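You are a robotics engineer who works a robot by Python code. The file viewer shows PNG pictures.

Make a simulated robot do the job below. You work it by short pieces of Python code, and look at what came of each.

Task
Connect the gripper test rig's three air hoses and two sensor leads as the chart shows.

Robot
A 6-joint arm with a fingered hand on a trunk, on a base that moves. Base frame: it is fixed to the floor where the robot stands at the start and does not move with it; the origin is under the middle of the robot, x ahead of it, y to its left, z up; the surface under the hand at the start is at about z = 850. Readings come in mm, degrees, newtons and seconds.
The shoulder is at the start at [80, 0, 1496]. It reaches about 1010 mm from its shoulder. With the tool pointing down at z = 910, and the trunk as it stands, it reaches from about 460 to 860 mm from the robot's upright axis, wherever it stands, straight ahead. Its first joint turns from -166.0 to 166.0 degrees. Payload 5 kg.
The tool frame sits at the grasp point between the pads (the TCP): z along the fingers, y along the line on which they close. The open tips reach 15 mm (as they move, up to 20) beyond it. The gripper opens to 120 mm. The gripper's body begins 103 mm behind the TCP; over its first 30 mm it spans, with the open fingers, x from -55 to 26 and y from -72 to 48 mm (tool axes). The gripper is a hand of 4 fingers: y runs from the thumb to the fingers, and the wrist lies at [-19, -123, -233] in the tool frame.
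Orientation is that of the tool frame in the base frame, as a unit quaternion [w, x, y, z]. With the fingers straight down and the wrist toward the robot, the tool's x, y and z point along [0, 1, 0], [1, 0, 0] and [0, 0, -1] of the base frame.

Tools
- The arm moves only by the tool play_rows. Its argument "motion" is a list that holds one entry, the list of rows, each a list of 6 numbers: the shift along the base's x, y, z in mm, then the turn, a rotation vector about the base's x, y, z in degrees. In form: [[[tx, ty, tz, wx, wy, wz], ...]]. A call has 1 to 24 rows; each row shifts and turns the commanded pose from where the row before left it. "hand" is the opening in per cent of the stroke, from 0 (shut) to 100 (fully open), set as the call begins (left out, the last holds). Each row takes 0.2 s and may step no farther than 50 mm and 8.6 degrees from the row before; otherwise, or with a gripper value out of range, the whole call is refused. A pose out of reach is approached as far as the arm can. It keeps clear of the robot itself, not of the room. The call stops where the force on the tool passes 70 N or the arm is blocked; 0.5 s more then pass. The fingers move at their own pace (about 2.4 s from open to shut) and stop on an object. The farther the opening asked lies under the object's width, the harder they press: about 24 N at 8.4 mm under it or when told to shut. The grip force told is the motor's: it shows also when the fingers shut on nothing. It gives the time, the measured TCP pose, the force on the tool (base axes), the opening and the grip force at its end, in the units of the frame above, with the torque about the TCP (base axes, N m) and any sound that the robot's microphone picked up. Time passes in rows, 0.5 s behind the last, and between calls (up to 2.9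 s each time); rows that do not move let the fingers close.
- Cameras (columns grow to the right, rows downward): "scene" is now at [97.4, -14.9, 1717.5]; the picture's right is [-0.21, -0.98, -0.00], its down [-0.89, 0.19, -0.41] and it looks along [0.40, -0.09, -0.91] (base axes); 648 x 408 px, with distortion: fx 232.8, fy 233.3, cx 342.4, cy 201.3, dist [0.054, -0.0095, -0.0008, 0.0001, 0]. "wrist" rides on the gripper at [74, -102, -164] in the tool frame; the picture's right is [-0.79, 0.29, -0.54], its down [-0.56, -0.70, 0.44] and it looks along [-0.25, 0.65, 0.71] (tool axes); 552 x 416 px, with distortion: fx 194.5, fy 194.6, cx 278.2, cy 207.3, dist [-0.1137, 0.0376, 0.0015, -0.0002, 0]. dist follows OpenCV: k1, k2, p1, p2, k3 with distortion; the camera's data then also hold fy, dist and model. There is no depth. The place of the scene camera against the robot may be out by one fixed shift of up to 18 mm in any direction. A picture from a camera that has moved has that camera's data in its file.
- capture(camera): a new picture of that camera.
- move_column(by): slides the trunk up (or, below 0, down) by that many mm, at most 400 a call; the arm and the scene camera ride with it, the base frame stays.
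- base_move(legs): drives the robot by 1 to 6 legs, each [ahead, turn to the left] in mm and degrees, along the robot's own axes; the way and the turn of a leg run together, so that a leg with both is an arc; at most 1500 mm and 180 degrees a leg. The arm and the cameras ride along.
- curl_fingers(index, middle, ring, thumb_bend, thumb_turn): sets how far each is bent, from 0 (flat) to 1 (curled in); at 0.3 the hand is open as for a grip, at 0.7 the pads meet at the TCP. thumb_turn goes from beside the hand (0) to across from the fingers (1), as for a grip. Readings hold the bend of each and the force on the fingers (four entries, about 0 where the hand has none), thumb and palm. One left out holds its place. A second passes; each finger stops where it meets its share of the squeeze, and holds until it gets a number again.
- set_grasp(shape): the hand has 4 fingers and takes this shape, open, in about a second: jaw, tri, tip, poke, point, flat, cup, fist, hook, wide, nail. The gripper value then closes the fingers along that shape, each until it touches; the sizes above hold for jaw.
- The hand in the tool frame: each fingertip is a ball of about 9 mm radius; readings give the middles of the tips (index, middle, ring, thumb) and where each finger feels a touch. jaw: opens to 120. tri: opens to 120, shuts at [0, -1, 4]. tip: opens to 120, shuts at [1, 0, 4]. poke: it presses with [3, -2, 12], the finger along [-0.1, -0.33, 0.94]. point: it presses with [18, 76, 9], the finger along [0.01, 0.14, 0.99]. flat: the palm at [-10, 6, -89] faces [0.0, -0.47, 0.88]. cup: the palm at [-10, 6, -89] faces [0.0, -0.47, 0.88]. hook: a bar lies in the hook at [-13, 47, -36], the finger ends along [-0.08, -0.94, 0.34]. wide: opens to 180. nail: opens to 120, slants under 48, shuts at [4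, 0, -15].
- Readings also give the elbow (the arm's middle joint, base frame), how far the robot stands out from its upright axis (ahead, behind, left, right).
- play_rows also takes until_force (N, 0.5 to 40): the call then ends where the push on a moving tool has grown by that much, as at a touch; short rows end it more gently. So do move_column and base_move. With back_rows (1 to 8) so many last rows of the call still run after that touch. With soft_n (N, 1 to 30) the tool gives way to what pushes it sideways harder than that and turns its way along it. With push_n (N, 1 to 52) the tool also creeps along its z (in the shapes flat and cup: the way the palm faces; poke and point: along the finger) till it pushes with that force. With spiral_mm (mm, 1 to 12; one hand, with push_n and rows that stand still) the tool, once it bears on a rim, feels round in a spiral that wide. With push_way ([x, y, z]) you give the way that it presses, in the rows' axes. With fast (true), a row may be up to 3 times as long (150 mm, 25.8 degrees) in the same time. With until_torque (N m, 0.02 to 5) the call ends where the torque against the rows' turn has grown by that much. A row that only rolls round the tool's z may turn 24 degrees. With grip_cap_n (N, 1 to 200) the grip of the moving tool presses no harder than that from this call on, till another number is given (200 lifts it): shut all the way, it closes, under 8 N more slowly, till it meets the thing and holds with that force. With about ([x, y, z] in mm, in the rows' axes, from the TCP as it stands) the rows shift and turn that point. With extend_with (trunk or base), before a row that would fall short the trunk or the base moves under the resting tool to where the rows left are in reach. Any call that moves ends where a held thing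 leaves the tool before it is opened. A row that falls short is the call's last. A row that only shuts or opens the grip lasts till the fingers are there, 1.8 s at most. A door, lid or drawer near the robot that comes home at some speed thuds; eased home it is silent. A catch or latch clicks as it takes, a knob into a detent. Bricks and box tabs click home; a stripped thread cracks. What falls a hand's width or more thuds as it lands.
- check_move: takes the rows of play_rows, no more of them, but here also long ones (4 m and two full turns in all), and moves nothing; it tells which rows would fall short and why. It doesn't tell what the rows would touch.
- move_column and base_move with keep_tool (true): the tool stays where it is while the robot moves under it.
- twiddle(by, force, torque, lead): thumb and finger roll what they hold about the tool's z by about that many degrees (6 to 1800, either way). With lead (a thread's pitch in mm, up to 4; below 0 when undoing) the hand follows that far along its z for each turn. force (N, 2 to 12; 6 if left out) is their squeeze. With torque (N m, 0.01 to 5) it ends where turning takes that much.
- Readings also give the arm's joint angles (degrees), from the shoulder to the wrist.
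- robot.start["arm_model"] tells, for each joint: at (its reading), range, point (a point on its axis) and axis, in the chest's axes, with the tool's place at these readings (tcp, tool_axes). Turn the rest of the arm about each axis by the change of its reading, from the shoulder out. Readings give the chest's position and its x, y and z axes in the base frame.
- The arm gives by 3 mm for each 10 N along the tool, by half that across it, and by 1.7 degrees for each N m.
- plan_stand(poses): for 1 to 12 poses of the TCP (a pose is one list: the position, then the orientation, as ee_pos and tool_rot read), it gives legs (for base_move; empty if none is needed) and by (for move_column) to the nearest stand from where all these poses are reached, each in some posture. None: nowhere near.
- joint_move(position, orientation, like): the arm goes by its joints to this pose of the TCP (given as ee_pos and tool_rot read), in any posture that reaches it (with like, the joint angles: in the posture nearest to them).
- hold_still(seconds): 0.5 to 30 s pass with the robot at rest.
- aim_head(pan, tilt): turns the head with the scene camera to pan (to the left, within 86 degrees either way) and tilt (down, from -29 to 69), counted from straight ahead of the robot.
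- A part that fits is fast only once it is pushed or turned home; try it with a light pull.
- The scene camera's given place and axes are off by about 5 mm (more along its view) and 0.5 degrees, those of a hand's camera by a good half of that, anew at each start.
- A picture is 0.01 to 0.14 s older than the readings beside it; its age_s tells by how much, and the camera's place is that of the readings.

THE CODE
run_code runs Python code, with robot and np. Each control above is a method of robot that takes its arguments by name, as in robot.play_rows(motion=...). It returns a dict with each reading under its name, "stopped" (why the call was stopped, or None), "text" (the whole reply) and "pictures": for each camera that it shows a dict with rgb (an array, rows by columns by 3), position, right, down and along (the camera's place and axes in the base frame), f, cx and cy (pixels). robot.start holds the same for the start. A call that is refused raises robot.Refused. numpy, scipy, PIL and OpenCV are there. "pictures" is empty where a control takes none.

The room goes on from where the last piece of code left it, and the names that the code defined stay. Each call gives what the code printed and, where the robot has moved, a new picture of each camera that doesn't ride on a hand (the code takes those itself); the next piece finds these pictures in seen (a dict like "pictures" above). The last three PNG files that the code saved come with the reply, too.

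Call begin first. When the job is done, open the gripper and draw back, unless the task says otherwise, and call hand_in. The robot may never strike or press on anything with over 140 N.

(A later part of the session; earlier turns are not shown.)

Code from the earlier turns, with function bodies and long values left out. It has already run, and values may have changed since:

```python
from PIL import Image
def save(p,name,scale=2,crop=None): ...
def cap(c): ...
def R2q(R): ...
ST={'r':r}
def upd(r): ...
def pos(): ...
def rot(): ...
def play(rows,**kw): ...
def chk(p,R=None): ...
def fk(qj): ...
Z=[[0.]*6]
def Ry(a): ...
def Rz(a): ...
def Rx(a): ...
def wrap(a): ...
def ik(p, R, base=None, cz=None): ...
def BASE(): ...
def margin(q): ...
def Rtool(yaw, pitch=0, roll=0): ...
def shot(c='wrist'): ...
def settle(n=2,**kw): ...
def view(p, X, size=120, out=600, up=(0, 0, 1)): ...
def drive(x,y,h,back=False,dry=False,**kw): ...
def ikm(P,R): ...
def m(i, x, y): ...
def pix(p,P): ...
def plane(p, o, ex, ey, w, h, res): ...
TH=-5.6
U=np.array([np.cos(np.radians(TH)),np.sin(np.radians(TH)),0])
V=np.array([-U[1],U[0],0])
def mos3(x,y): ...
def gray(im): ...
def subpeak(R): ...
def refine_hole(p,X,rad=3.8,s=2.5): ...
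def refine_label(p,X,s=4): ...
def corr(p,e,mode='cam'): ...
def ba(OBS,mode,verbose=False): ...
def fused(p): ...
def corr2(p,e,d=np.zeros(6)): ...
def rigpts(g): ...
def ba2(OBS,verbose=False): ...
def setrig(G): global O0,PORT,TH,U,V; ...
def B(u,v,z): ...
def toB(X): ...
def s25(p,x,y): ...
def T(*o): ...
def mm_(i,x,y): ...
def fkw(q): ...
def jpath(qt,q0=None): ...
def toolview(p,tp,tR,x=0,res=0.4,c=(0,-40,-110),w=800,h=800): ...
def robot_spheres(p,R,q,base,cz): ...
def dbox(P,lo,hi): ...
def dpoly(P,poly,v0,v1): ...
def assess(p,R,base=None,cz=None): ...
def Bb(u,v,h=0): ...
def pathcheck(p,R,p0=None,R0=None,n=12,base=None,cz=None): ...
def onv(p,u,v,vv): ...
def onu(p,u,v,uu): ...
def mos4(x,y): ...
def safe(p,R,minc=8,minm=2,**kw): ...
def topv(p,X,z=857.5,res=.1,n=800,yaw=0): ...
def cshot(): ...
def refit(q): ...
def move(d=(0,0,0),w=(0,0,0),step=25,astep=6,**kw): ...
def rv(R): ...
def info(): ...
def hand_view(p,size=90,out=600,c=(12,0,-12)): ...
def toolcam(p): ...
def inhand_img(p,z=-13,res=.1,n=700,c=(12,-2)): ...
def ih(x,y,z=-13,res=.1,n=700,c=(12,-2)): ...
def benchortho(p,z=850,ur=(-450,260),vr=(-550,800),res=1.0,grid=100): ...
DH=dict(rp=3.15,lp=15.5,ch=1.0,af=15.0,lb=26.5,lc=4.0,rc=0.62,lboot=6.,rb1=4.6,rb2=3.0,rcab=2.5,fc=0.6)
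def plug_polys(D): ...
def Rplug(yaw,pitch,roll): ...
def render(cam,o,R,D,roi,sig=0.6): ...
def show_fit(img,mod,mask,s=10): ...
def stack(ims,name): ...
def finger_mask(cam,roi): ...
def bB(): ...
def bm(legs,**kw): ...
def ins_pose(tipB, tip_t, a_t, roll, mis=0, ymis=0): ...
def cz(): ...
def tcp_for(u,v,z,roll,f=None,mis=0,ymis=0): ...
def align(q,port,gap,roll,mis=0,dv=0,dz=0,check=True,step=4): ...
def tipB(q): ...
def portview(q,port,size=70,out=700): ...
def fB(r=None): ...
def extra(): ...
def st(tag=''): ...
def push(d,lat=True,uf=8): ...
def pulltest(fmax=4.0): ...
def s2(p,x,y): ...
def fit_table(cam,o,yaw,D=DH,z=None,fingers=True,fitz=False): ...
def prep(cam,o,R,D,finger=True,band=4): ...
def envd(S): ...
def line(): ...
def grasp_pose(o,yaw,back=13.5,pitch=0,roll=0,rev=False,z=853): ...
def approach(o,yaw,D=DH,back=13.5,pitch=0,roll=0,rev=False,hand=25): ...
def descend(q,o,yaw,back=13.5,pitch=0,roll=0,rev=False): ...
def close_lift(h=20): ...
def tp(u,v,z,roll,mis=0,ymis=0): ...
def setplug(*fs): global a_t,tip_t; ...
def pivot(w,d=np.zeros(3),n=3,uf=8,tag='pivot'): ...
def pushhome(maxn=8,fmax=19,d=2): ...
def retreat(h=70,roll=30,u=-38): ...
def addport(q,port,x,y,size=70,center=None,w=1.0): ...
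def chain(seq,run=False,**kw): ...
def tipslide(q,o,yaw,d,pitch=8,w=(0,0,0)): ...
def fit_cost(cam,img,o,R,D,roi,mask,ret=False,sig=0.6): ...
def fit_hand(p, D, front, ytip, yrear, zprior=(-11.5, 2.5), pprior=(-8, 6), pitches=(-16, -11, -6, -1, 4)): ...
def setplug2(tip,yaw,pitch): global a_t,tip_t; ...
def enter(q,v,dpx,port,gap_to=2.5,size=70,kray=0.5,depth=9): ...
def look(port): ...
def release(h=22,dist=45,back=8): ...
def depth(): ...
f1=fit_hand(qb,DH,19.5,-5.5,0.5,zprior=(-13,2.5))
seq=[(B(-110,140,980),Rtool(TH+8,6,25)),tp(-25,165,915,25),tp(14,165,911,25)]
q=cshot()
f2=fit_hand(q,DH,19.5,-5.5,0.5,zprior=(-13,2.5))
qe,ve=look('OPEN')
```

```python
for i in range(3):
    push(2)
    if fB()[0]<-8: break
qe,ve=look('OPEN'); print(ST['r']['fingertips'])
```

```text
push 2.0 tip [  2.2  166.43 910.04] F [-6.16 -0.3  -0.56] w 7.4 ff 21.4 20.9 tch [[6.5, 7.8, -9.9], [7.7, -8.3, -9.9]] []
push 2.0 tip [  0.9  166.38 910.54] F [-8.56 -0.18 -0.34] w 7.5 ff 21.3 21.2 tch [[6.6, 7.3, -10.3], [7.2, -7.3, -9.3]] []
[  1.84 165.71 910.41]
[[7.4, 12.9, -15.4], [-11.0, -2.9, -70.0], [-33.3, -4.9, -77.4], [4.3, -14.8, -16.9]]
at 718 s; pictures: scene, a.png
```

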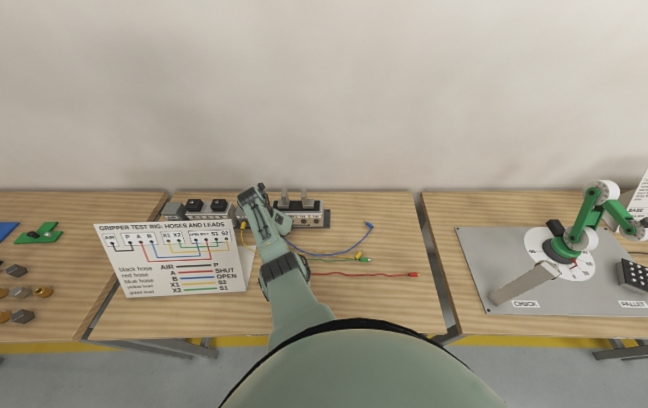

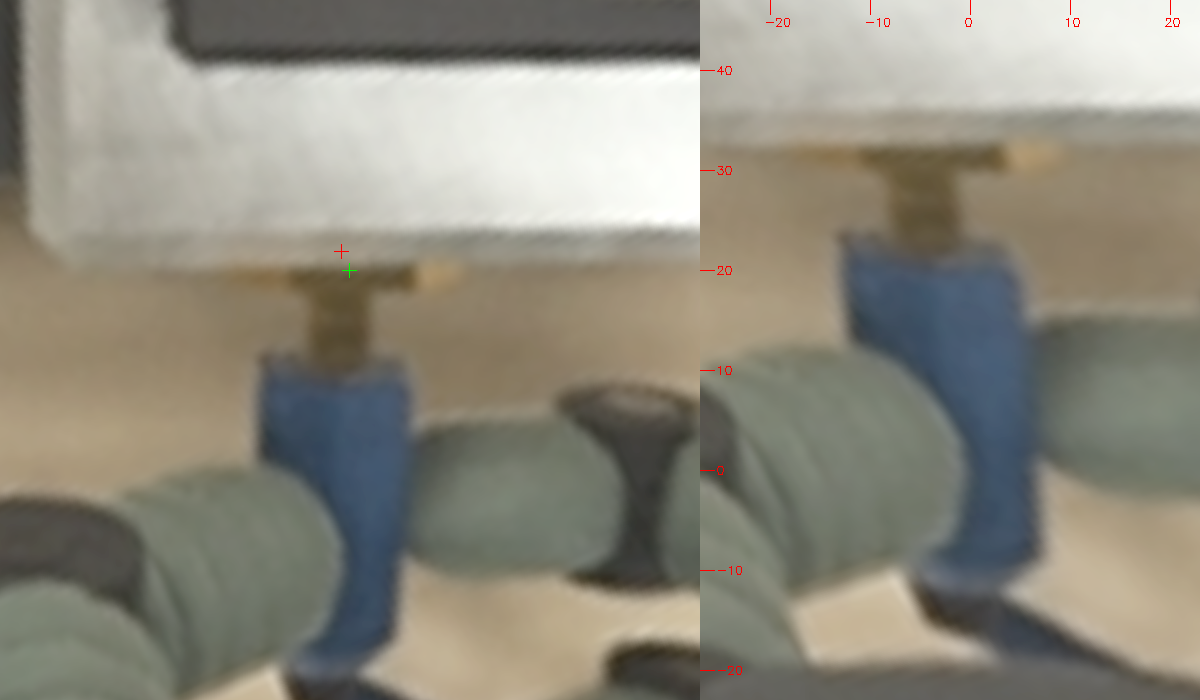

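```python
pivot(2.5*V); pivot(2.5*V); qe,ve=look('OPEN')
```

```text
pivot chart 48 tip [  5.18 167.3  912.97] F [-5.27 -1.41  0.8 ] w 7.9 ff 25.5 24.3 tch [[3.6, 6.0, -10.0], [2.8, -8.6, -10.5]] []
pivot chart 60 tip [  4.93 166.8  911.4 ] F [-2.95 -0.64  1.36] w 7.9 ff 21.7 23.0 tch [[4.2, 6.4, -9.9], [4.5, -8.9, -9.4]] []
[  4.99 166.96 911.36]
at 721 s; pictures: scene, a.png
```

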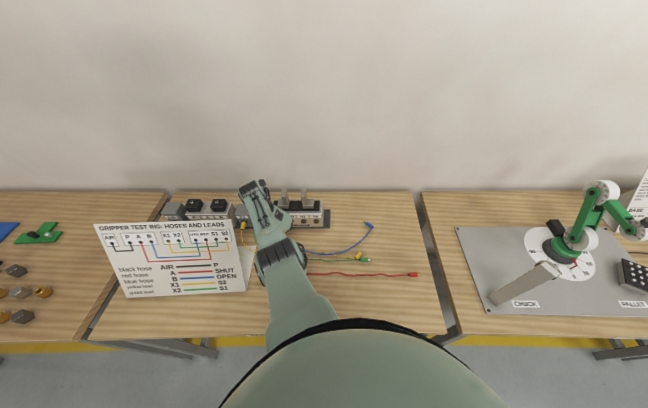

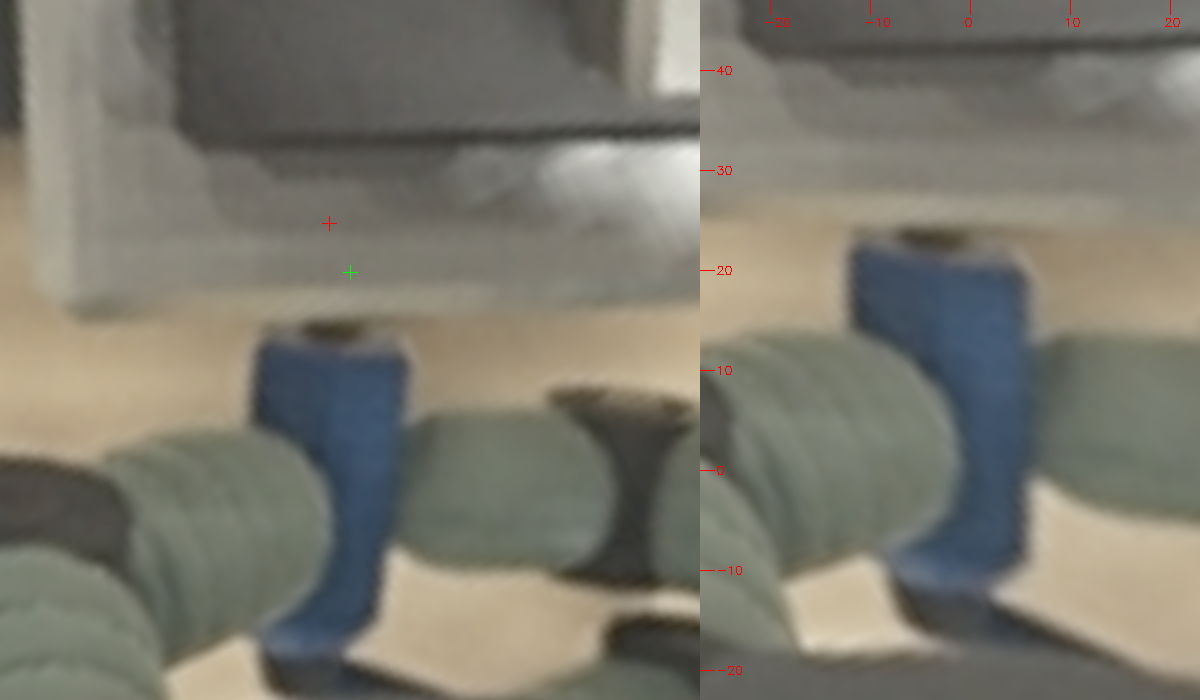

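```python
a=assess(pos()+U*8,rot()); print(np.round(a[0]),a[1],a[2])
ok=pushhome(8,19,2); print(ok)
```

```text
[-29.  45.   0.  34. -10. -86. 126.] 29.30386164496892 {'chart': (63.0, 22), 'gusset': (155.0, 1), 'rig': (10.0, 2), 'wall': (149.0, 23), 'table': (50.0, 7), 'neigh': (495.0, 36)}
push 2.0 tip [  5.98 165.24 911.05] F [-5.06 -1.22  1.1 ] w 7.5 ff 21.9 22.5 tch [[3.9, 7.4, -10.2], [4.3, -9.7, -9.4]] []
push 2.0 tip [  7.44 164.82 913.06] F [-6.53  0.6   1.55] w 7.0 ff 23.0 23.9 tch [[2.2, 5.8, -9.1], [1.9, -8.9, -9.3]] []
push 2.0 tip [  7.83 164.99 912.77] F [-10.43  -0.93   2.26] w 7.0 ff 23.3 23.0 tch [[1.8, 7.3, -8.8], [2.5, -7.4, -10.2]] []
push 2.0 tip [  9.21 165.46 912.51] F [-10.75  -0.93   1.92] w 6.9 ff 22.6 22.7 tch [[1.5, 6.8, -8.7], [2.1, -7.8, -10.2]] []
push 2.0 tip [ 12.21 164.85 911.23] F [-11.87  -1.34   0.17] w 7.0 ff 24.8 23.3 tch [[4.5, 7.5, -9.2], [2.1, -7.8, -9.9]] []
push 2.0 tip [ 15.24 164.62 913.29] F [-9.92 -0.82 -0.56] w 6.9 ff 27.0 25.0 tch [[1.5, 5.6, -7.4], [0.2, -8.1, -10.0]] []
push 2.0 tip [ 16.12 163.92 911.59] F [-12.32  -0.54   2.62] w 7.2 ff 26.4 26.7 tch [[0.7, 6.2, -7.6], [0.3, -9.2, -9.7]] []
push 2.0 tip [ 18.56 164.6  912.99] F [-11.75  -0.6    1.36] w 7.2 ff 26.3 25.6 tch [[1.1, 6.1, -7.5], [0.3, -8.2, -9.9]] ['heard: snap']
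True
at 735 s; pictures: scene
```

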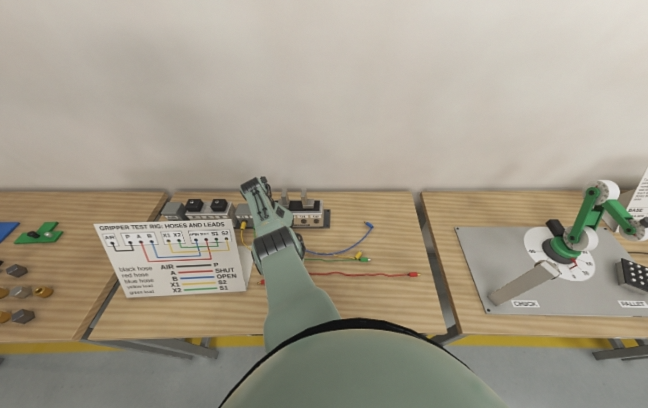

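```python
print(ST['r']['joint angles'])
release(22,50,12); settle(); q=cshot(); save(q,'b.png',2)
```

```text
[-28.6, 46.3, 0.0, 31.3, -10.4, -84.4, 126.2]
push -2.0 tip [ 18.58 164.4  913.29] F [-7.39  0.77 -0.15] w 7.2 ff 25.5 25.1 tch [[1.2, 6.0, -8.4], [0.8, -9.1, -9.1]] []
push -2.0 tip [ 18.45 164.45 913.44] F [-3.75 -0.24 -1.59] w 7.1 ff 26.2 23.7 tch [[1.1, 5.2, -8.0], [0.9, -9.3, -9.5]] []
push -1.2 tip [ 18.44 164.55 913.54] F [-2.01 -0.91 -2.4 ] w 7.2 ff 26.7 22.9 tch [[0.9, 6.1, -7.9], [0.7, -8.9, -9.8]] []
push -1.2 tip [ 15.98 164.34 913.08] F [ 2.26  1.07 -0.18] w 7.6 ff 23.8 23.3 tch [[1.5, 6.5, -7.8], [4.8, -8.7, -9.8]] []
push -1.2 tip [ 15.67 164.36 913.17] F [ 4.35 -0.13 -0.32] w 7.5 ff 23.7 22.4 tch [[0.6, 6.0, -7.9], [4.8, -9.4, -9.7]] []
push 1.5 tip [ 15.77 164.41 912.79] F [-0.47 -0.79  0.48] w 8.1 ff 23.4 22.1 tch [[0.6, 5.9, -8.4], [3.9, -9.4, -9.8]] []
open tip [ 15.84 164.49 912.76] F [0.17 0.1  0.11] w 27.0 ff 0.1 0.1 tch [] []
(15, 8, [-28, 38, 0, 55, -11, -99, 122], {'rig': (7.0, 2), 'table': (51.0, 7)})
away tip [  4.28 143.61 958.46] F [-0.94  0.29  0.1 ] w 27.0 ff 0.0 0.1 tch [] []
at 750 s; pictures: scene, b.png
```

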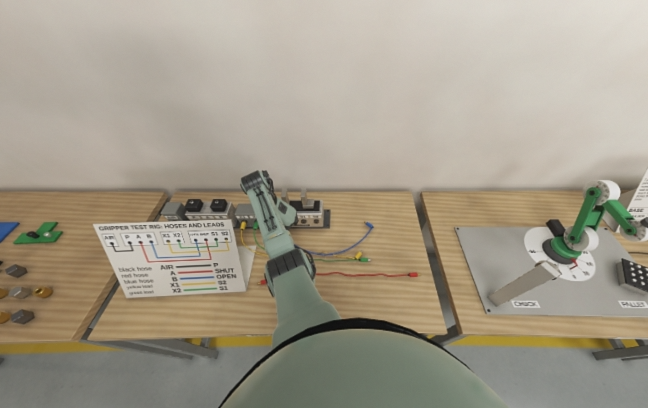

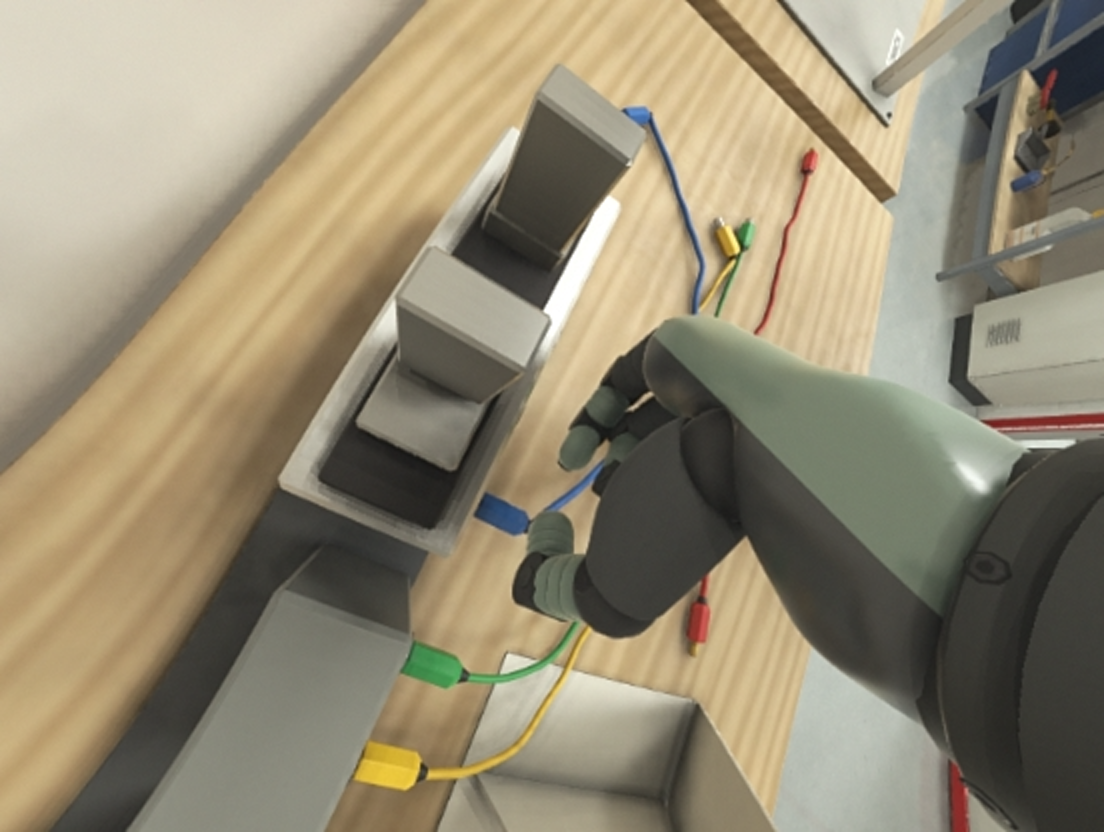

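```python
upd(robot.move_column(by=22,keep_tool=True)); print(cz())
seq=[(B(-90,110,1030),Rtool(TH+10,4,20)),(B(-150,20,1120),Rtool(TH+45,2,0)),(B(-170,-100,1245),Rtool(TH+80,0,-12))]
chain(seq)
```

```text
1548.5
(1, 4, [-29, 25, 0, 88, -19, -113, 102], {'rig': (25.0, 0)})
(0, 3, [-31, 12, 0, 120, -39, -113, 55], {})
(-1, 4, [-6, 8, 0, 149, -12, -108, 6], {})
at 751 s; pictures: scene
```

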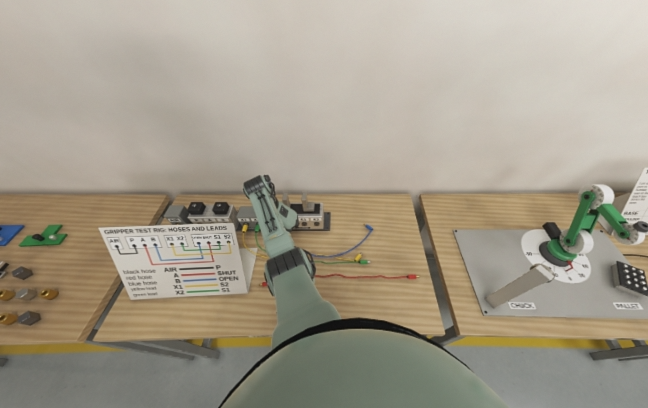

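```python
seq=[(B(-80,115,1020),Rtool(TH+8,10,20)),(B(-100,40,1120),Rtool(TH+45,12,-5)),(B(-120,-100,1230),Rtool(TH+75,8,-18))]
chain(seq)
```

```text
(7, 4, [-30, 22, 0, 89, -20, -107, 106], {'rig': (25.0, 0)})
(7, 3, [-31, 11, 0, 116, -38, -101, 64], {})
(4, 3, [-5, 4, 0, 142, -11, -92, 17], {})
at 751 s; pictures: none, as the robot has not moved
```

```python
for P_,R_ in seq: safe(P_,R_,step=20,astep=5,until_force=6)
b=bB(); d=np.array([-762,330])-b[:2]; a=np.degrees(np.arctan2(d[1],d[0])); print(d,a)
bm([[0,a-b[2]],[np.linalg.norm(d),0],[0,-a]])
upd(robot.aim_head(pan=-10,tilt=48))
p=cap('scene'); Image.fromarray(benchortho(p,855,res=1.0)).save('b.png')
```

```text
[-80.04 445.84] 100.1775358677479
base [-790.46  316.49    5.57] tcp [-234.21  394.97 1229.8 ] w 27.0 stop None [-5.3, 4.2, 0.0, 142.4, -11.3, -91.7, 17.4]
at 783 s; pictures: scene, b.png
```

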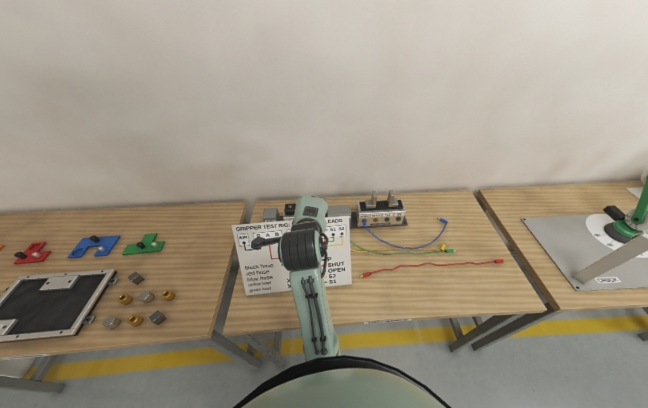

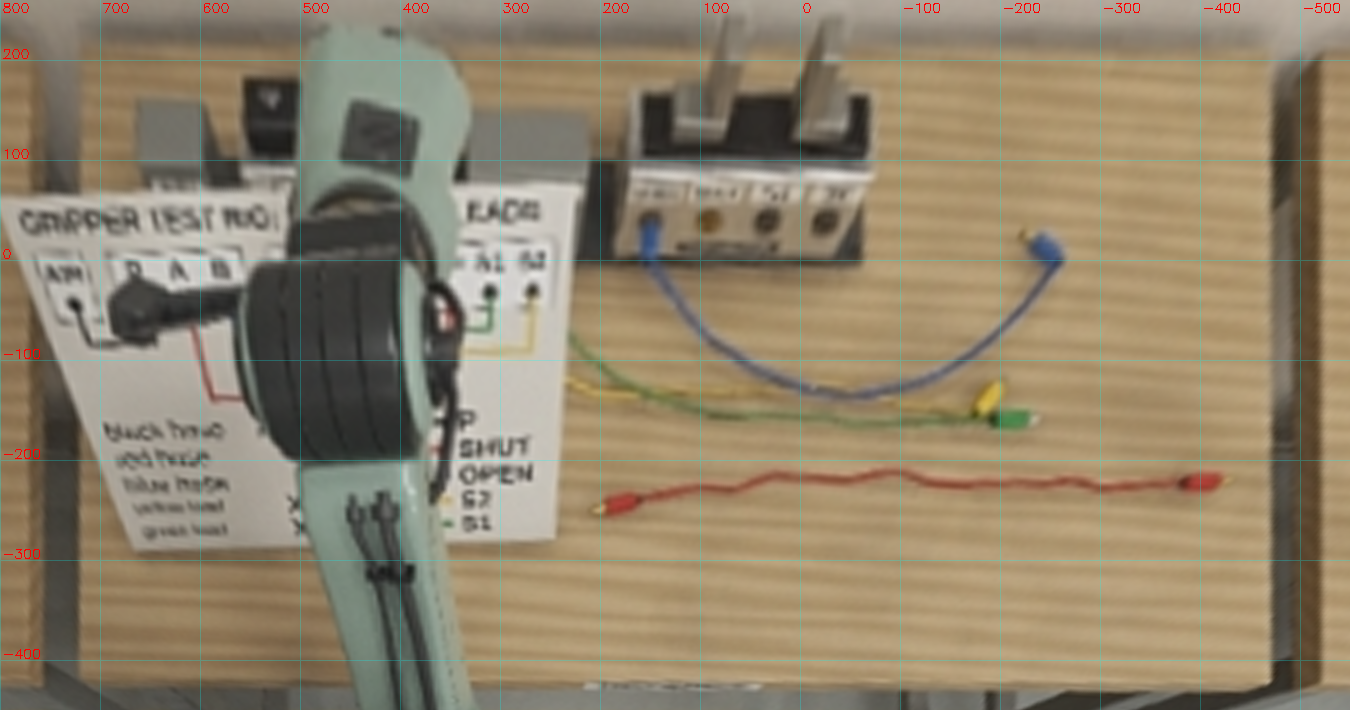

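```python
o=B(-244,197,857.5); yaw=TH+103
Pg,Rg=grasp_pose(o,yaw,16,6)
for bb in [(-790,316,5.5),(-765,318,5),(-740,321,5),(-715,323,5)]:
    print(bb, 'grasp',pathcheck(Pg,Rg,Pg+[0,0,60],Rg,n=2,base=Bb(*bb),cz=1540))
    for c in (1480,1510,1540,1555):
        P0,R0=tp(-10,452.6,911,30,5);P1,R1=tp(17,452.6,911,30,0)
        print('   ',c,pathcheck(P1,R1,P0,R0,n=2,base=Bb(*bb),cz=c))
```

```text
(-790, 316, 5.5) grasp (41, 5, [36, 6, 0, 80, 32, -65, -50], {'chart': (51.0, 8), 'table': (10.0, 6)})
    1480 (27, 4, [-6, 50, 0, 32, -8, -79, 109], {'chart': (11.0, 26), 'gusset': (43.0, 15), 'rig': (9.0, 1), 'table': (43.0, 7)})
    1510 ('unreachable', 1.0)
    1540 ('unreachable', 0.0)
    1555 ('unreachable', 0.0)
(-765, 318, 5) grasp (39, 5, [38, 3, 0, 84, 32, -67, -51], {'chart': (51.0, 8), 'table': (10.0, 6)})
    1480 (21, 3, [-6, 42, 0, 47, -8, -86, 109], {'chart': (3.0, 26), 'gusset': (43.0, 15), 'rig': (9.0, 1), 'table': (43.0, 7)})
    1510 (27, 3, [-6, 44, 0, 39, -8, -80, 110], {'chart': (10.0, 26), 'gusset': (43.0, 15), 'rig': (9.0, 1), 'table': (43.0, 7)})
    1540 (23, 4, [-6, 48, 0, 25, -8, -71, 111], {'chart': (20.0, 21), 'gusset': (43.0, 15), 'rig': (9.0, 1), 'table': (43.0, 7)})
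    1555 ('unreachable', 1.0)
(-740, 321, 5) grasp (37, 5, [40, 1, 0, 87, 33, -68, -53], {'chart': (51.0, 8), 'table': (10.0, 6)})
    1480 (17, 3, [-7, 37, 0, 57, -8, -91, 108], {'chart': (-2.0, 26), 'gusset': (43.0, 15), 'rig': (9.0, 1), 'table': (43.0, 7)})
    1510 (22, 3, [-7, 37, 0, 51, -8, -86, 109], {'chart': (4.0, 26), 'gusset': (43.0, 15), 'rig': (9.0, 1), 'table': (43.0, 7)})
    1540 (28, 3, [-7, 39, 0, 43, -8, -79, 110], {'chart': (11.0, 26), 'gusset': (43.0, 15), 'rig': (9.0, 1), 'table': (43.0, 7)})
    1555 (32, 3, [-7, 40, 0, 38, -8, -75, 110], {'chart': (15.0, 26), 'gusset': (43.0, 15), 'rig': (9.0, 1), 'table': (43.0, 7)})
(-715, 323, 5) grasp (36, 5, [43, -2, 0, 90, 33, -70, -55], {'chart': (51.0, 8), 'table': (10.0, 6)})
    1480 (14, 3, [-7, 32, 0, 65, -8, -95, 108], {'chart': (-6.0, 26), 'gusset': (43.0, 15), 'rig': (9.0, 1), 'table': (43.0, 7)})
    1510 (19, 3, [-7, 32, 0, 60, -8, -89, 109], {'chart': (-0.0, 26), 'gusset': (43.0, 15), 'rig': (9.0, 1), 'table': (43.0, 7)})
    1540 (24, 3, [-7, 33, 0, 53, -8, -84, 110], {'chart': (6.0, 26), 'gusset': (43.0, 15), 'rig': (9.0, 1), 'table': (43.0, 7)})
    1555 (27, 3, [-7, 34, 0, 49, -8, -81, 110], {'chart': (9.0, 26), 'gusset': (43.0, 15), 'rig': (9.0, 1), 'table': (43.0, 7)})
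at 783 s; pictures: none, as the robot has not moved
```

```python
print(safe(B(-215,170,1200),Rtool(TH+85,6,-14)))
bm([[42,0]])
seq=[(B(-225,140,1020),Rtool(TH+98,6,-3)),(Pg+[0,0,45]-Rg[:,0]*15,Rg)]
chain(seq)
for P_,R_ in seq: safe(P_,R_,step=20)
settle(); q=cshot(); save(q,'a.png',2)
im,fm=topv(q,o,yaw=yaw); Image.fromarray(im).save('b.png')
```

```text
(4, 3, [35, 11, 0, 129, 22, -92, -11], {})
base [-743.31  319.68    5.58] tcp [-170.83  173.02 1196.5 ] w 27.0 stop None [35.3, 11.1, 0.0, 128.8, 22.7, -92.6, -10.7]
(18, 2, [44, 5, 0, 108, 32, -87, -39], {})
(28, 1, [42, 2, 0, 92, 32, -74, -51], {'table': (53.0, 6)})
at 791 s; pictures: scene, a.png, b.png
```

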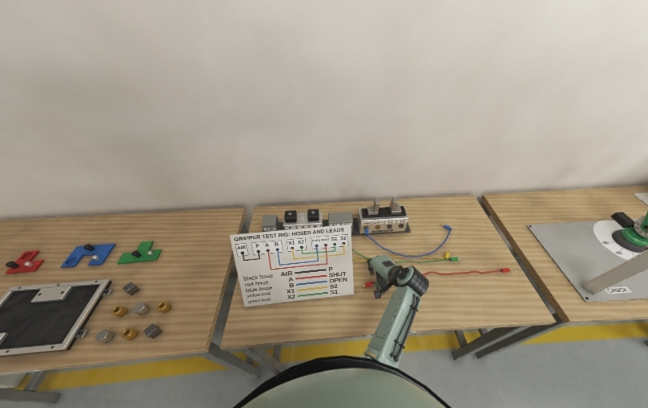

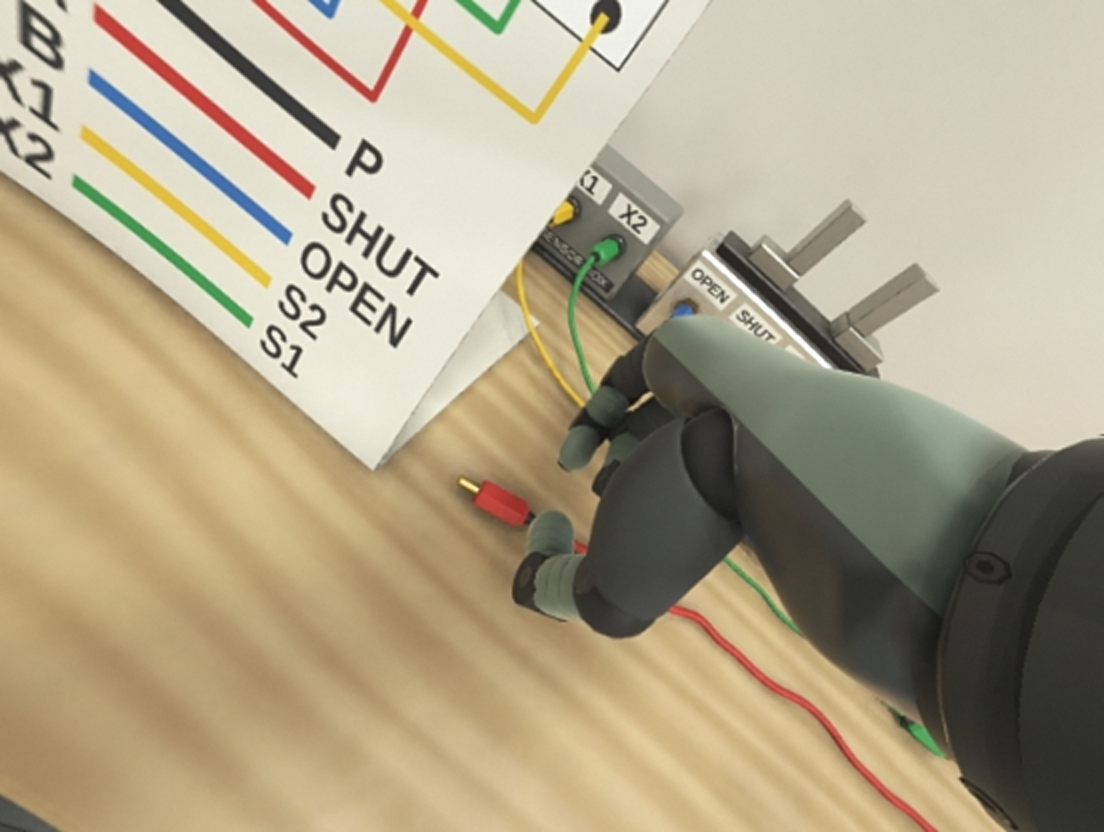

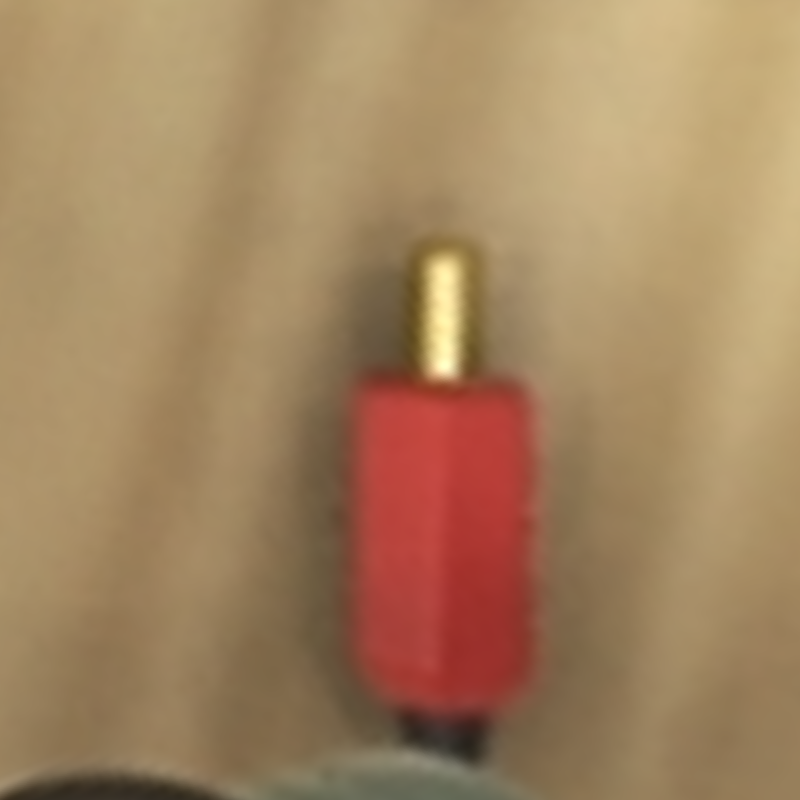

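```python
o=fm(445,380); f=fit_table(q,o,yaw,DH); print(toB(f['o']),f['yaw']-TH,f['cost'])
q,f2_=approach(f['o'],f['yaw'],DH,16.5,4,hand=24); o,yaw=f2_['o'],f2_['yaw']
assert np.linalg.norm(o-f['o'])<2.5
q0=descend(q,o,yaw,16.5,4)
qa,qb=close_lift(16)
Image.fromarray(np.hstack([inhand_img(q0),inhand_img(qb)])).save('a.png'); stack([f['im'],f2_['im']],'b.png')
```

```text
[-240.05  199.99  857.5 ] 102.5028663521383 303.72476511378625
final (47, 2, [39, 1, 0, 84, 32, -63, -53], {'chart': (47.0, 10), 'table': (3.0, 6)})
(41, 0, [40, 2, 0, 88, 31, -68, -52], {'chart': (59.0, 10), 'table': (31.0, 6)})
refit [ 0.13 -0.93  0.  ] 0.35022790127200665 329.0471141651268
   z 853.3 F [ 0.67 -0.53 -0.1 ] w 28.6 gf 0.1 ff 0.0 0.0 tips [3.5, 24.8, -15.1] [2.6, -23.9, -16.4] tch [] []
   z 844.4 F [ 0.33 -0.26  0.  ] w 28.8 gf 0.1 ff 0.1 0.6 tips [3.5, 24.8, -15.1] [2.6, -23.9, -16.4] tch [[-1.9, -16.0, -6.0]] ['stopped in row 14: the force on the tool']
   z 843.4 F [ 0.1  -0.06  2.86] w 13.4 gf 6.4 ff 7.8 6.0 tips [4.6, 13.2, -14.7] [3.1, -17.5, -16.4] tch [[5.1, 9.3, -13.7], [2.8, -10.2, -14.2]] []
   z 843.4 F [0.46 0.1  3.  ] w 11.6 gf 24.4 ff 20.6 19.7 tips [5.0, 13.7, -15.2] [3.1, -16.0, -17.1] tch [[4.4, 7.4, -14.0], [3.0, -9.3, -13.3]] []
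   z 857.2 F [ 0.02  0.2  -0.14] w 7.4 gf 24.1 ff 19.1 20.1 tips [8.4, 9.9, -16.4] [3.3, -15.0, -17.3] tch [[7.9, 4.6, -14.7], [5.0, -11.7, -13.6]] []
at 803 s; pictures: scene, a.png, b.png
```

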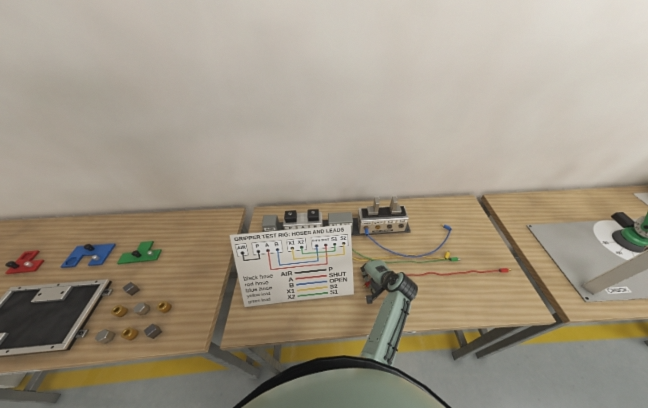

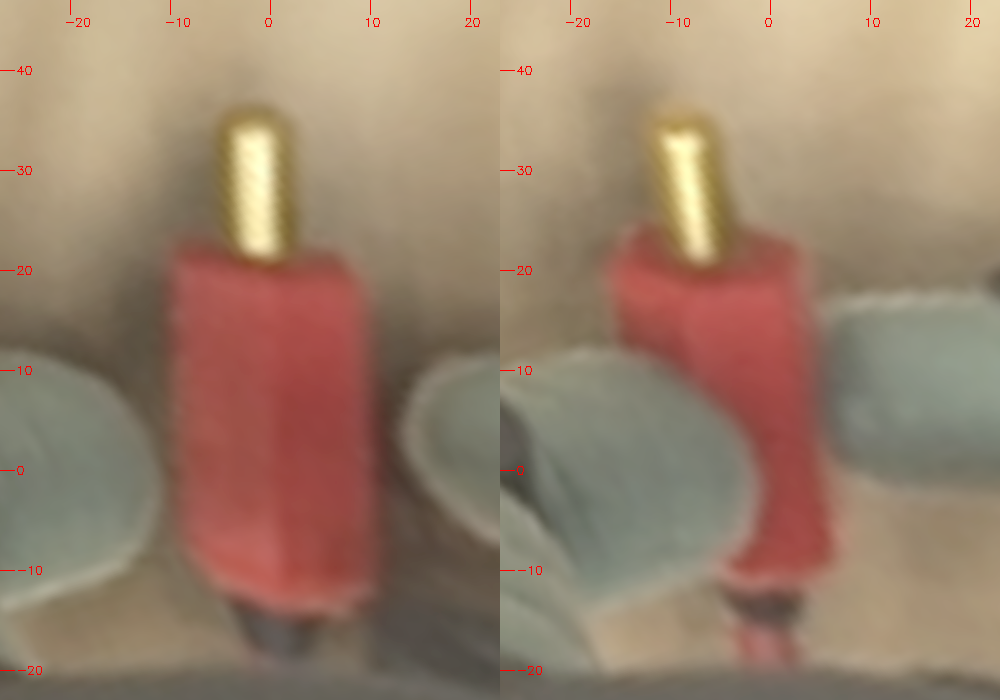

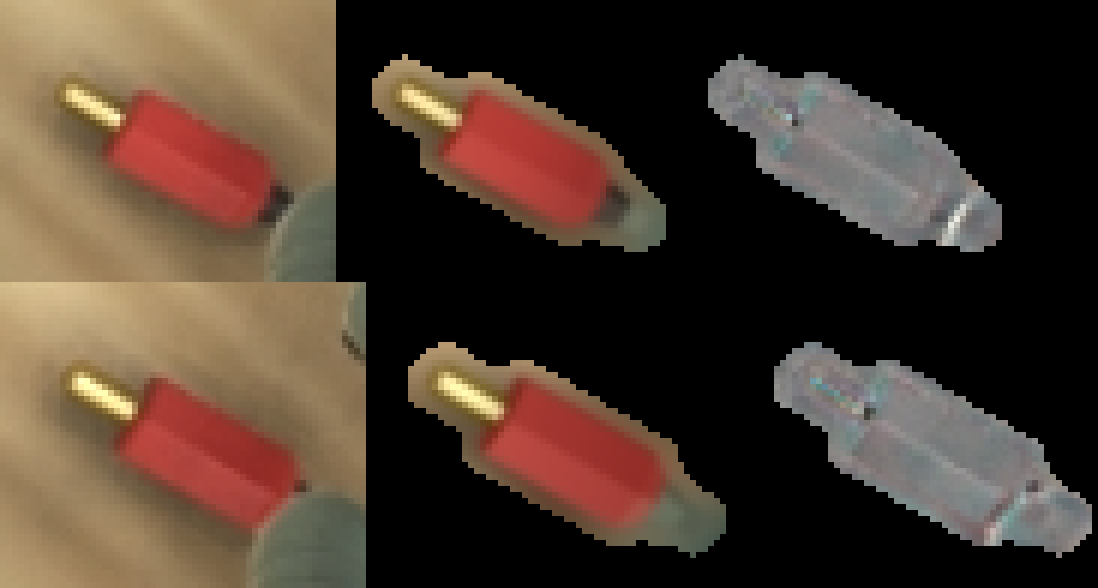

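```python
settle(6); line(); q=cshot()
f1=fit_hand(q,DH,21,-8.5,-1,zprior=(-12,2.5),pprior=(0,10),pitches=(-11,-6,-1,4,9,14)); Image.fromarray(f1['im']).save('b.png'); Image.fromarray(inhand_img(q)).save('a.png')
```

```text
z 857.2 F [-0.17  0.06 -0.09] w 7.3 gf 23.9 ff 20.1 21.1 tips [8.4, 9.9, -16.4] [5.5, -14.9, -17.3] tch [[8.9, 4.9, -14.6], [6.1, -11.5, -13.8]] []
tip [ 37.24  -6.46 -13.99] pinch [  3.68  -2.97 -12.3 ] yaw -5.9 pitch-up 2.9 roll -1 cost 771 prof [213, 107, 22, 6, 134, 120] ymid -2.5
at 805 s; pictures: scene, b.png, a.png
```

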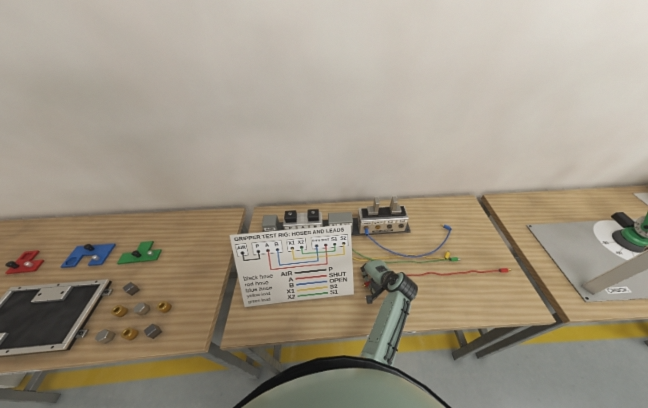

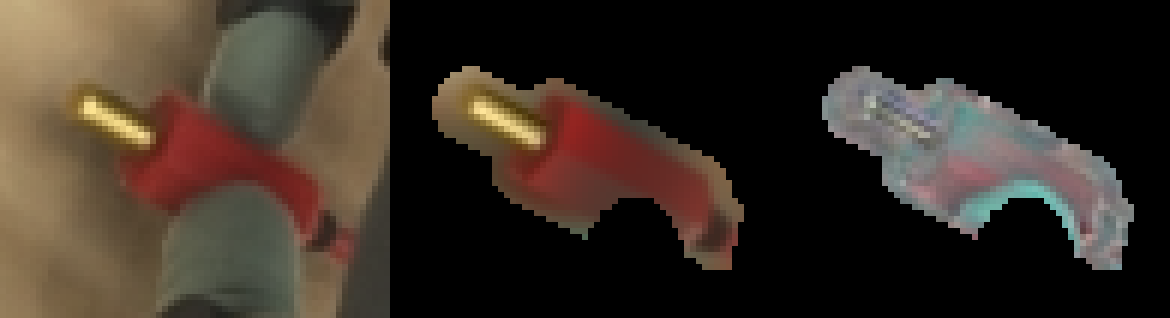

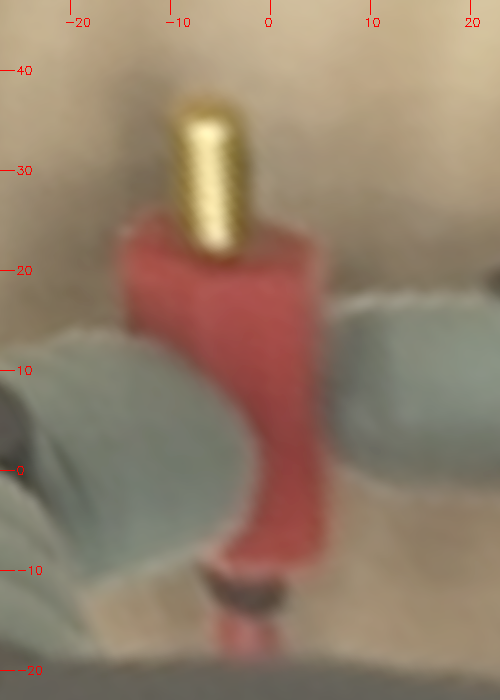

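```python
move([0,0,-10],step=3,until_force=3); move([0,0,-6],step=1,until_force=2); line()
play(Z*3,hand=24); settle(2); line()
move(np.array([0,0,28])-Rg[:,0]*12,step=7); settle(); q=cshot()
im,fm=topv(q,o,yaw=yaw); Image.fromarray(im).save('b.png')
```

```text
z 845.3 F [ 0.22 -0.18  1.2 ] w 7.6 gf 23.9 ff 21.1 22.5 tips [8.8, 11.1, -16.0] [6.8, -16.0, -16.9] tch [[8.5, 5.0, -15.4], [7.3, -10.6, -13.3]] ['stopped in row 5: the force on the tool ']
   z 845.1 F [ 0.21 -0.08 -0.08] w 28.9 gf 0.0 ff 0.1 0.0 tips [4.1, 23.8, -14.7] [3.0, -24.4, -16.4] tch [] []
at 812 s; pictures: scene, b.png
```

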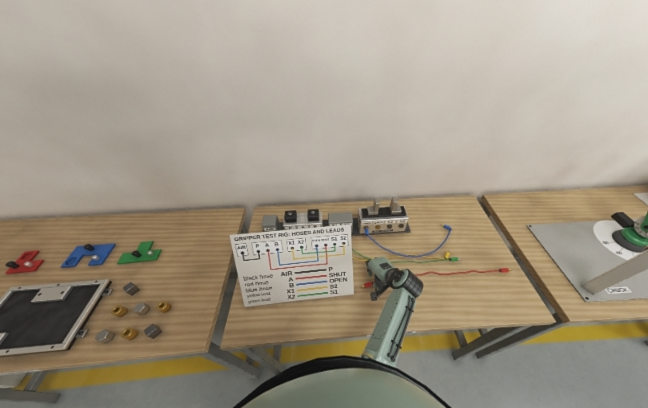

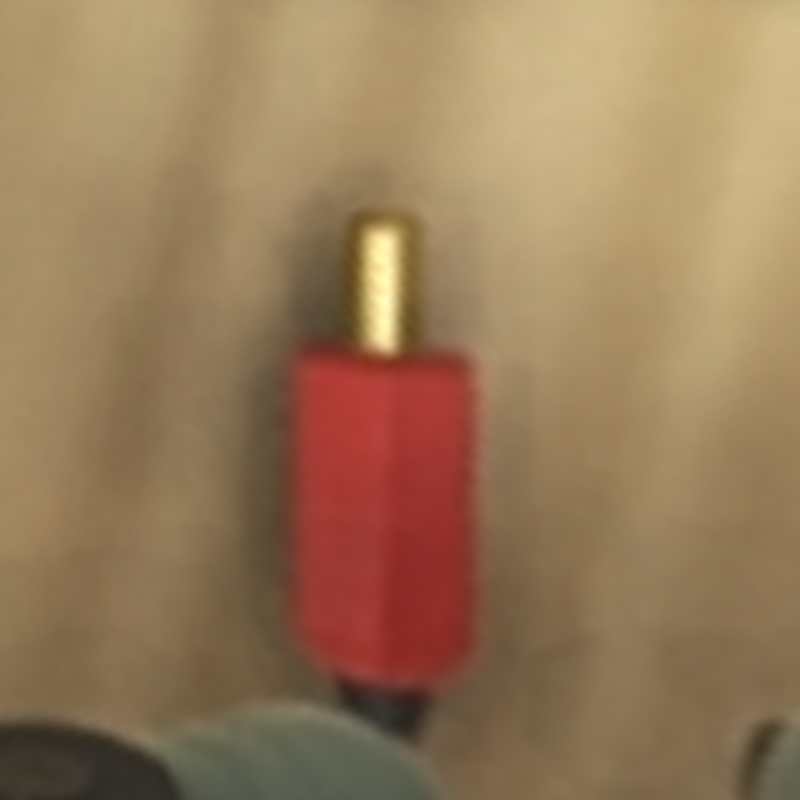

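```python
def close_lift2(h=16,caps=(15,23)):
    play(Z*2,push_n=3)
    play(Z*8,hand=0,grip_cap_n=7,push_n=3); line()
    play(Z*4,hand=0,grip_cap_n=caps[0]); line(); qa=cshot()
    move([0,0,h],step=4); line()
    play(Z*4,hand=0,grip_cap_n=caps[1]); settle(3); line(); return qa,cshot()
f=fit_table(q,fm(385,352),yaw,DH); o,yaw=f['o'],f['yaw']; print(toB(o),yaw-TH,f['cost'])
q0=descend(q,o,yaw,16.5,5)
qa,qb=close_lift2(16)
Image.fromarray(np.hstack([inhand_img(qa),inhand_img(qb)])).save('a.png')
```

```text
[-242.58  203.41  857.5 ] 102.99820265385601 290.6399773803786
   z 853.8 F [ 0.84 -0.3   0.5 ] w 28.9 gf 0.1 ff 0.0 0.1 tips [4.1, 23.8, -14.7] [3.0, -24.4, -16.4] tch [] []
   z 844.5 F [ 1.13 -0.17  1.6 ] w 28.9 gf 0.0 ff 1.8 0.0 tips [4.1, 23.5, -15.2] [3.0, -24.4, -16.4] tch [[8.1, 18.7, -5.0]] ['stopped in row 12: the force on the tool']
   z 843.3 F [0.45 0.1  3.03] w 12.5 gf 6.9 ff 8.6 6.2 tips [5.4, 14.6, -14.6] [2.6, -18.9, -17.1] tch [[4.0, 9.6, -11.8], [2.3, -9.7, -14.8]] []
   z 842.9 F [0.24 0.14 3.09] w 12.0 gf 14.8 ff 13.8 12.4 tips [4.9, 13.0, -15.0] [3.3, -17.5, -16.8] tch [[4.7, 8.1, -13.9], [2.4, -9.5, -14.8]] []
   z 857.9 F [ 0.25  0.43 -0.4 ] w 11.4 gf 15.1 ff 12.0 11.0 tips [4.9, 13.0, -15.0] [3.3, -17.5, -16.8] tch [[5.4, 7.0, -14.3], [3.7, -9.4, -14.4]] []
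   z 858.0 F [-0.14 -0.22 -0.24] w 10.1 gf 23.0 ff 19.4 18.0 tips [4.9, 13.0, -15.0] [3.3, -17.5, -16.8] tch [[5.4, 7.2, -13.7], [3.1, -10.2, -12.6]] []
at 824 s; pictures: scene, a.png
```

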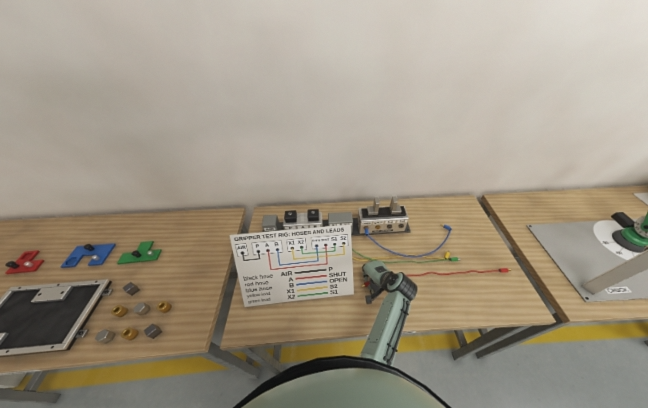

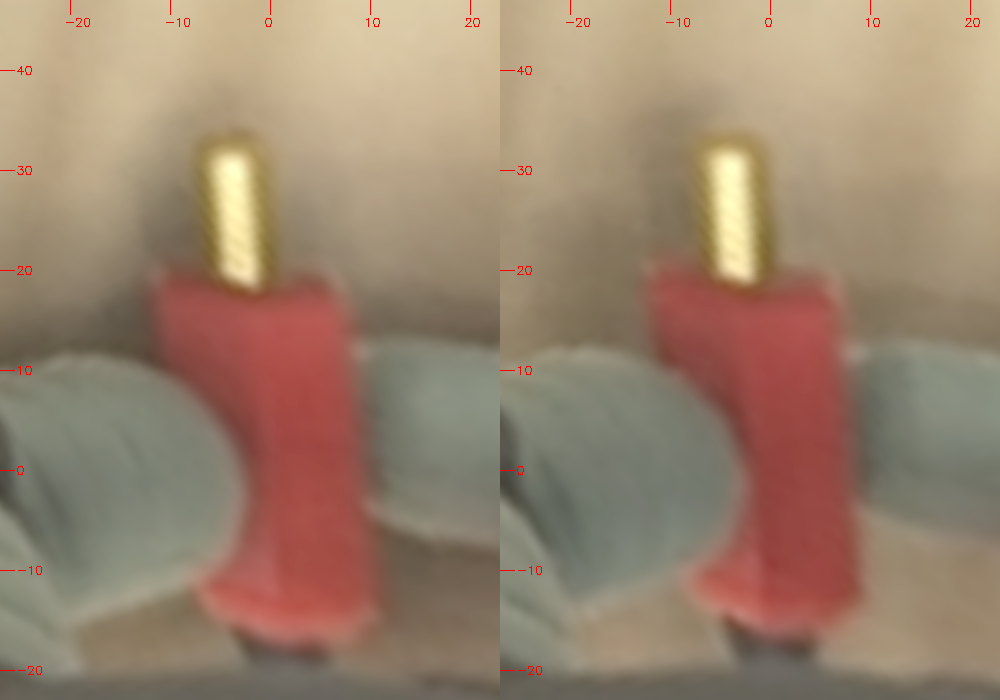

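```python
f1=fit_hand(qb,DH,18.8,-4.5,0.5,zprior=(-13,2.5)); setplug(f1); Image.fromarray(f1['im']).save('a.png')
seq=[(B(-200,140,960),Rtool(TH+80,5,0)),(B(-110,120,1020),Rtool(TH+35,8,12)),(B(-48,170,1030),Rtool(TH+0,6,28)),(B(-42,452,1020),Rtool(TH,4,30)),(B(-42,452,960),Rtool(TH,2,30)),tp(-12,453,912,30,5),tp(17,453,911,30,0)]
chain(seq); print(cz())
```

```text
tip [ 33.16  -2.62 -10.9 ] pinch [  4.37  -1.98 -13.82] yaw -1.3 pitch-up -5.8 roll -8 cost 592 prof [67, 33, 2, 33, 82] ymid -2.2
tip_t [ 33.16  -2.62 -10.9 ] a [ 0.99 -0.02  0.1 ]
(43, 2, [37, 3, 0, 101, 17, -71, -20], {'chart': (44.0, 10), 'table': (15.0, 6)})
(28, 5, [27, 20, 0, 91, -8, -86, 35], {})
(17, 3, [21, 34, 0, 72, -7, -98, 73], {})
(12, 2, [-5, 34, 0, 70, -8, -102, 99], {'chart': (4.0, 16), 'gusset': (53.0, 12), 'rig': (52.0, 7)})
(13, 1, [-5, 35, 0, 58, -7, -93, 100], {'chart': (12.0, 16), 'gusset': (52.0, 15), 'rig': (35.0, 8)})
(22, 1, [-6, 40, 0, 40, -7, -83, 106], {'chart': (16.0, 17), 'gusset': (42.0, 15), 'rig': (34.0, 8), 'table': (46.0, 7)})
(31, 0, [-6, 43, 0, 34, -8, -74, 107], {'chart': (17.0, 26), 'gusset': (42.0, 15), 'rig': (10.0, 10), 'table': (43.0, 7)})
1548.4
at 824 s; pictures: a.png
```

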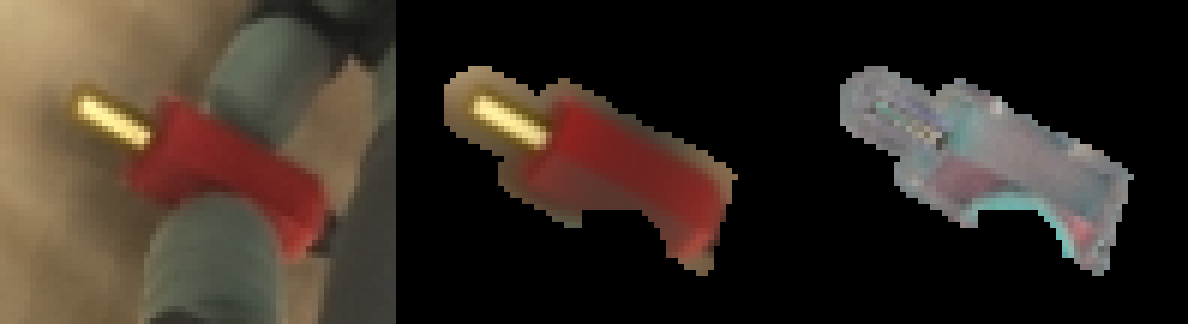

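```python
seq=[(B(-200,140,960),Rtool(TH+80,5,0)),(B(-100,120,1025),Rtool(TH+35,8,12)),(B(-26,185,1035),Rtool(TH+0,5,28)),(B(-24,452,1030),Rtool(TH,4,30)),(B(-38,452,965),Rtool(TH,2,30)),tp(-12,453,912,30,5)]
chain(seq)
for P_,R_ in seq[:3]: safe(P_,R_,step=15,astep=4,until_force=6)
line()
p=cap('scene'); Image.fromarray(benchortho(p,855,res=1.0)).save('b.png')
```

```text
(43, 2, [37, 3, 0, 101, 17, -71, -20], {'chart': (44.0, 10), 'table': (15.0, 6)})
(28, 5, [26, 22, 0, 90, -8, -86, 35], {})
(17, 3, [19, 38, 0, 66, -8, -97, 75], {'rig': (38.0, 8)})
(13, 2, [-5, 38, 0, 66, -8, -101, 99], {'chart': (27.0, 16), 'rig': (37.0, 8)})
(14, 0, [-5, 36, 0, 58, -7, -93, 100], {'chart': (18.0, 17), 'gusset': (57.0, 15), 'rig': (32.0, 7)})
(21, 1, [-6, 40, 0, 40, -7, -83, 106], {'chart': (18.0, 17), 'gusset': (42.0, 15), 'rig': (31.0, 8), 'table': (46.0, 7)})
   z 1034.7 F [ 0.11 -0.09 -0.8 ] w 7.3 gf 23.1 ff 21.3 20.7 tips [6.0, 12.2, -14.2] [4.9, -15.4, -15.9] tch [[3.1, 5.9, -9.3], [6.8, -8.9, -9.4]] []
at 839 s; pictures: scene, b.png
```

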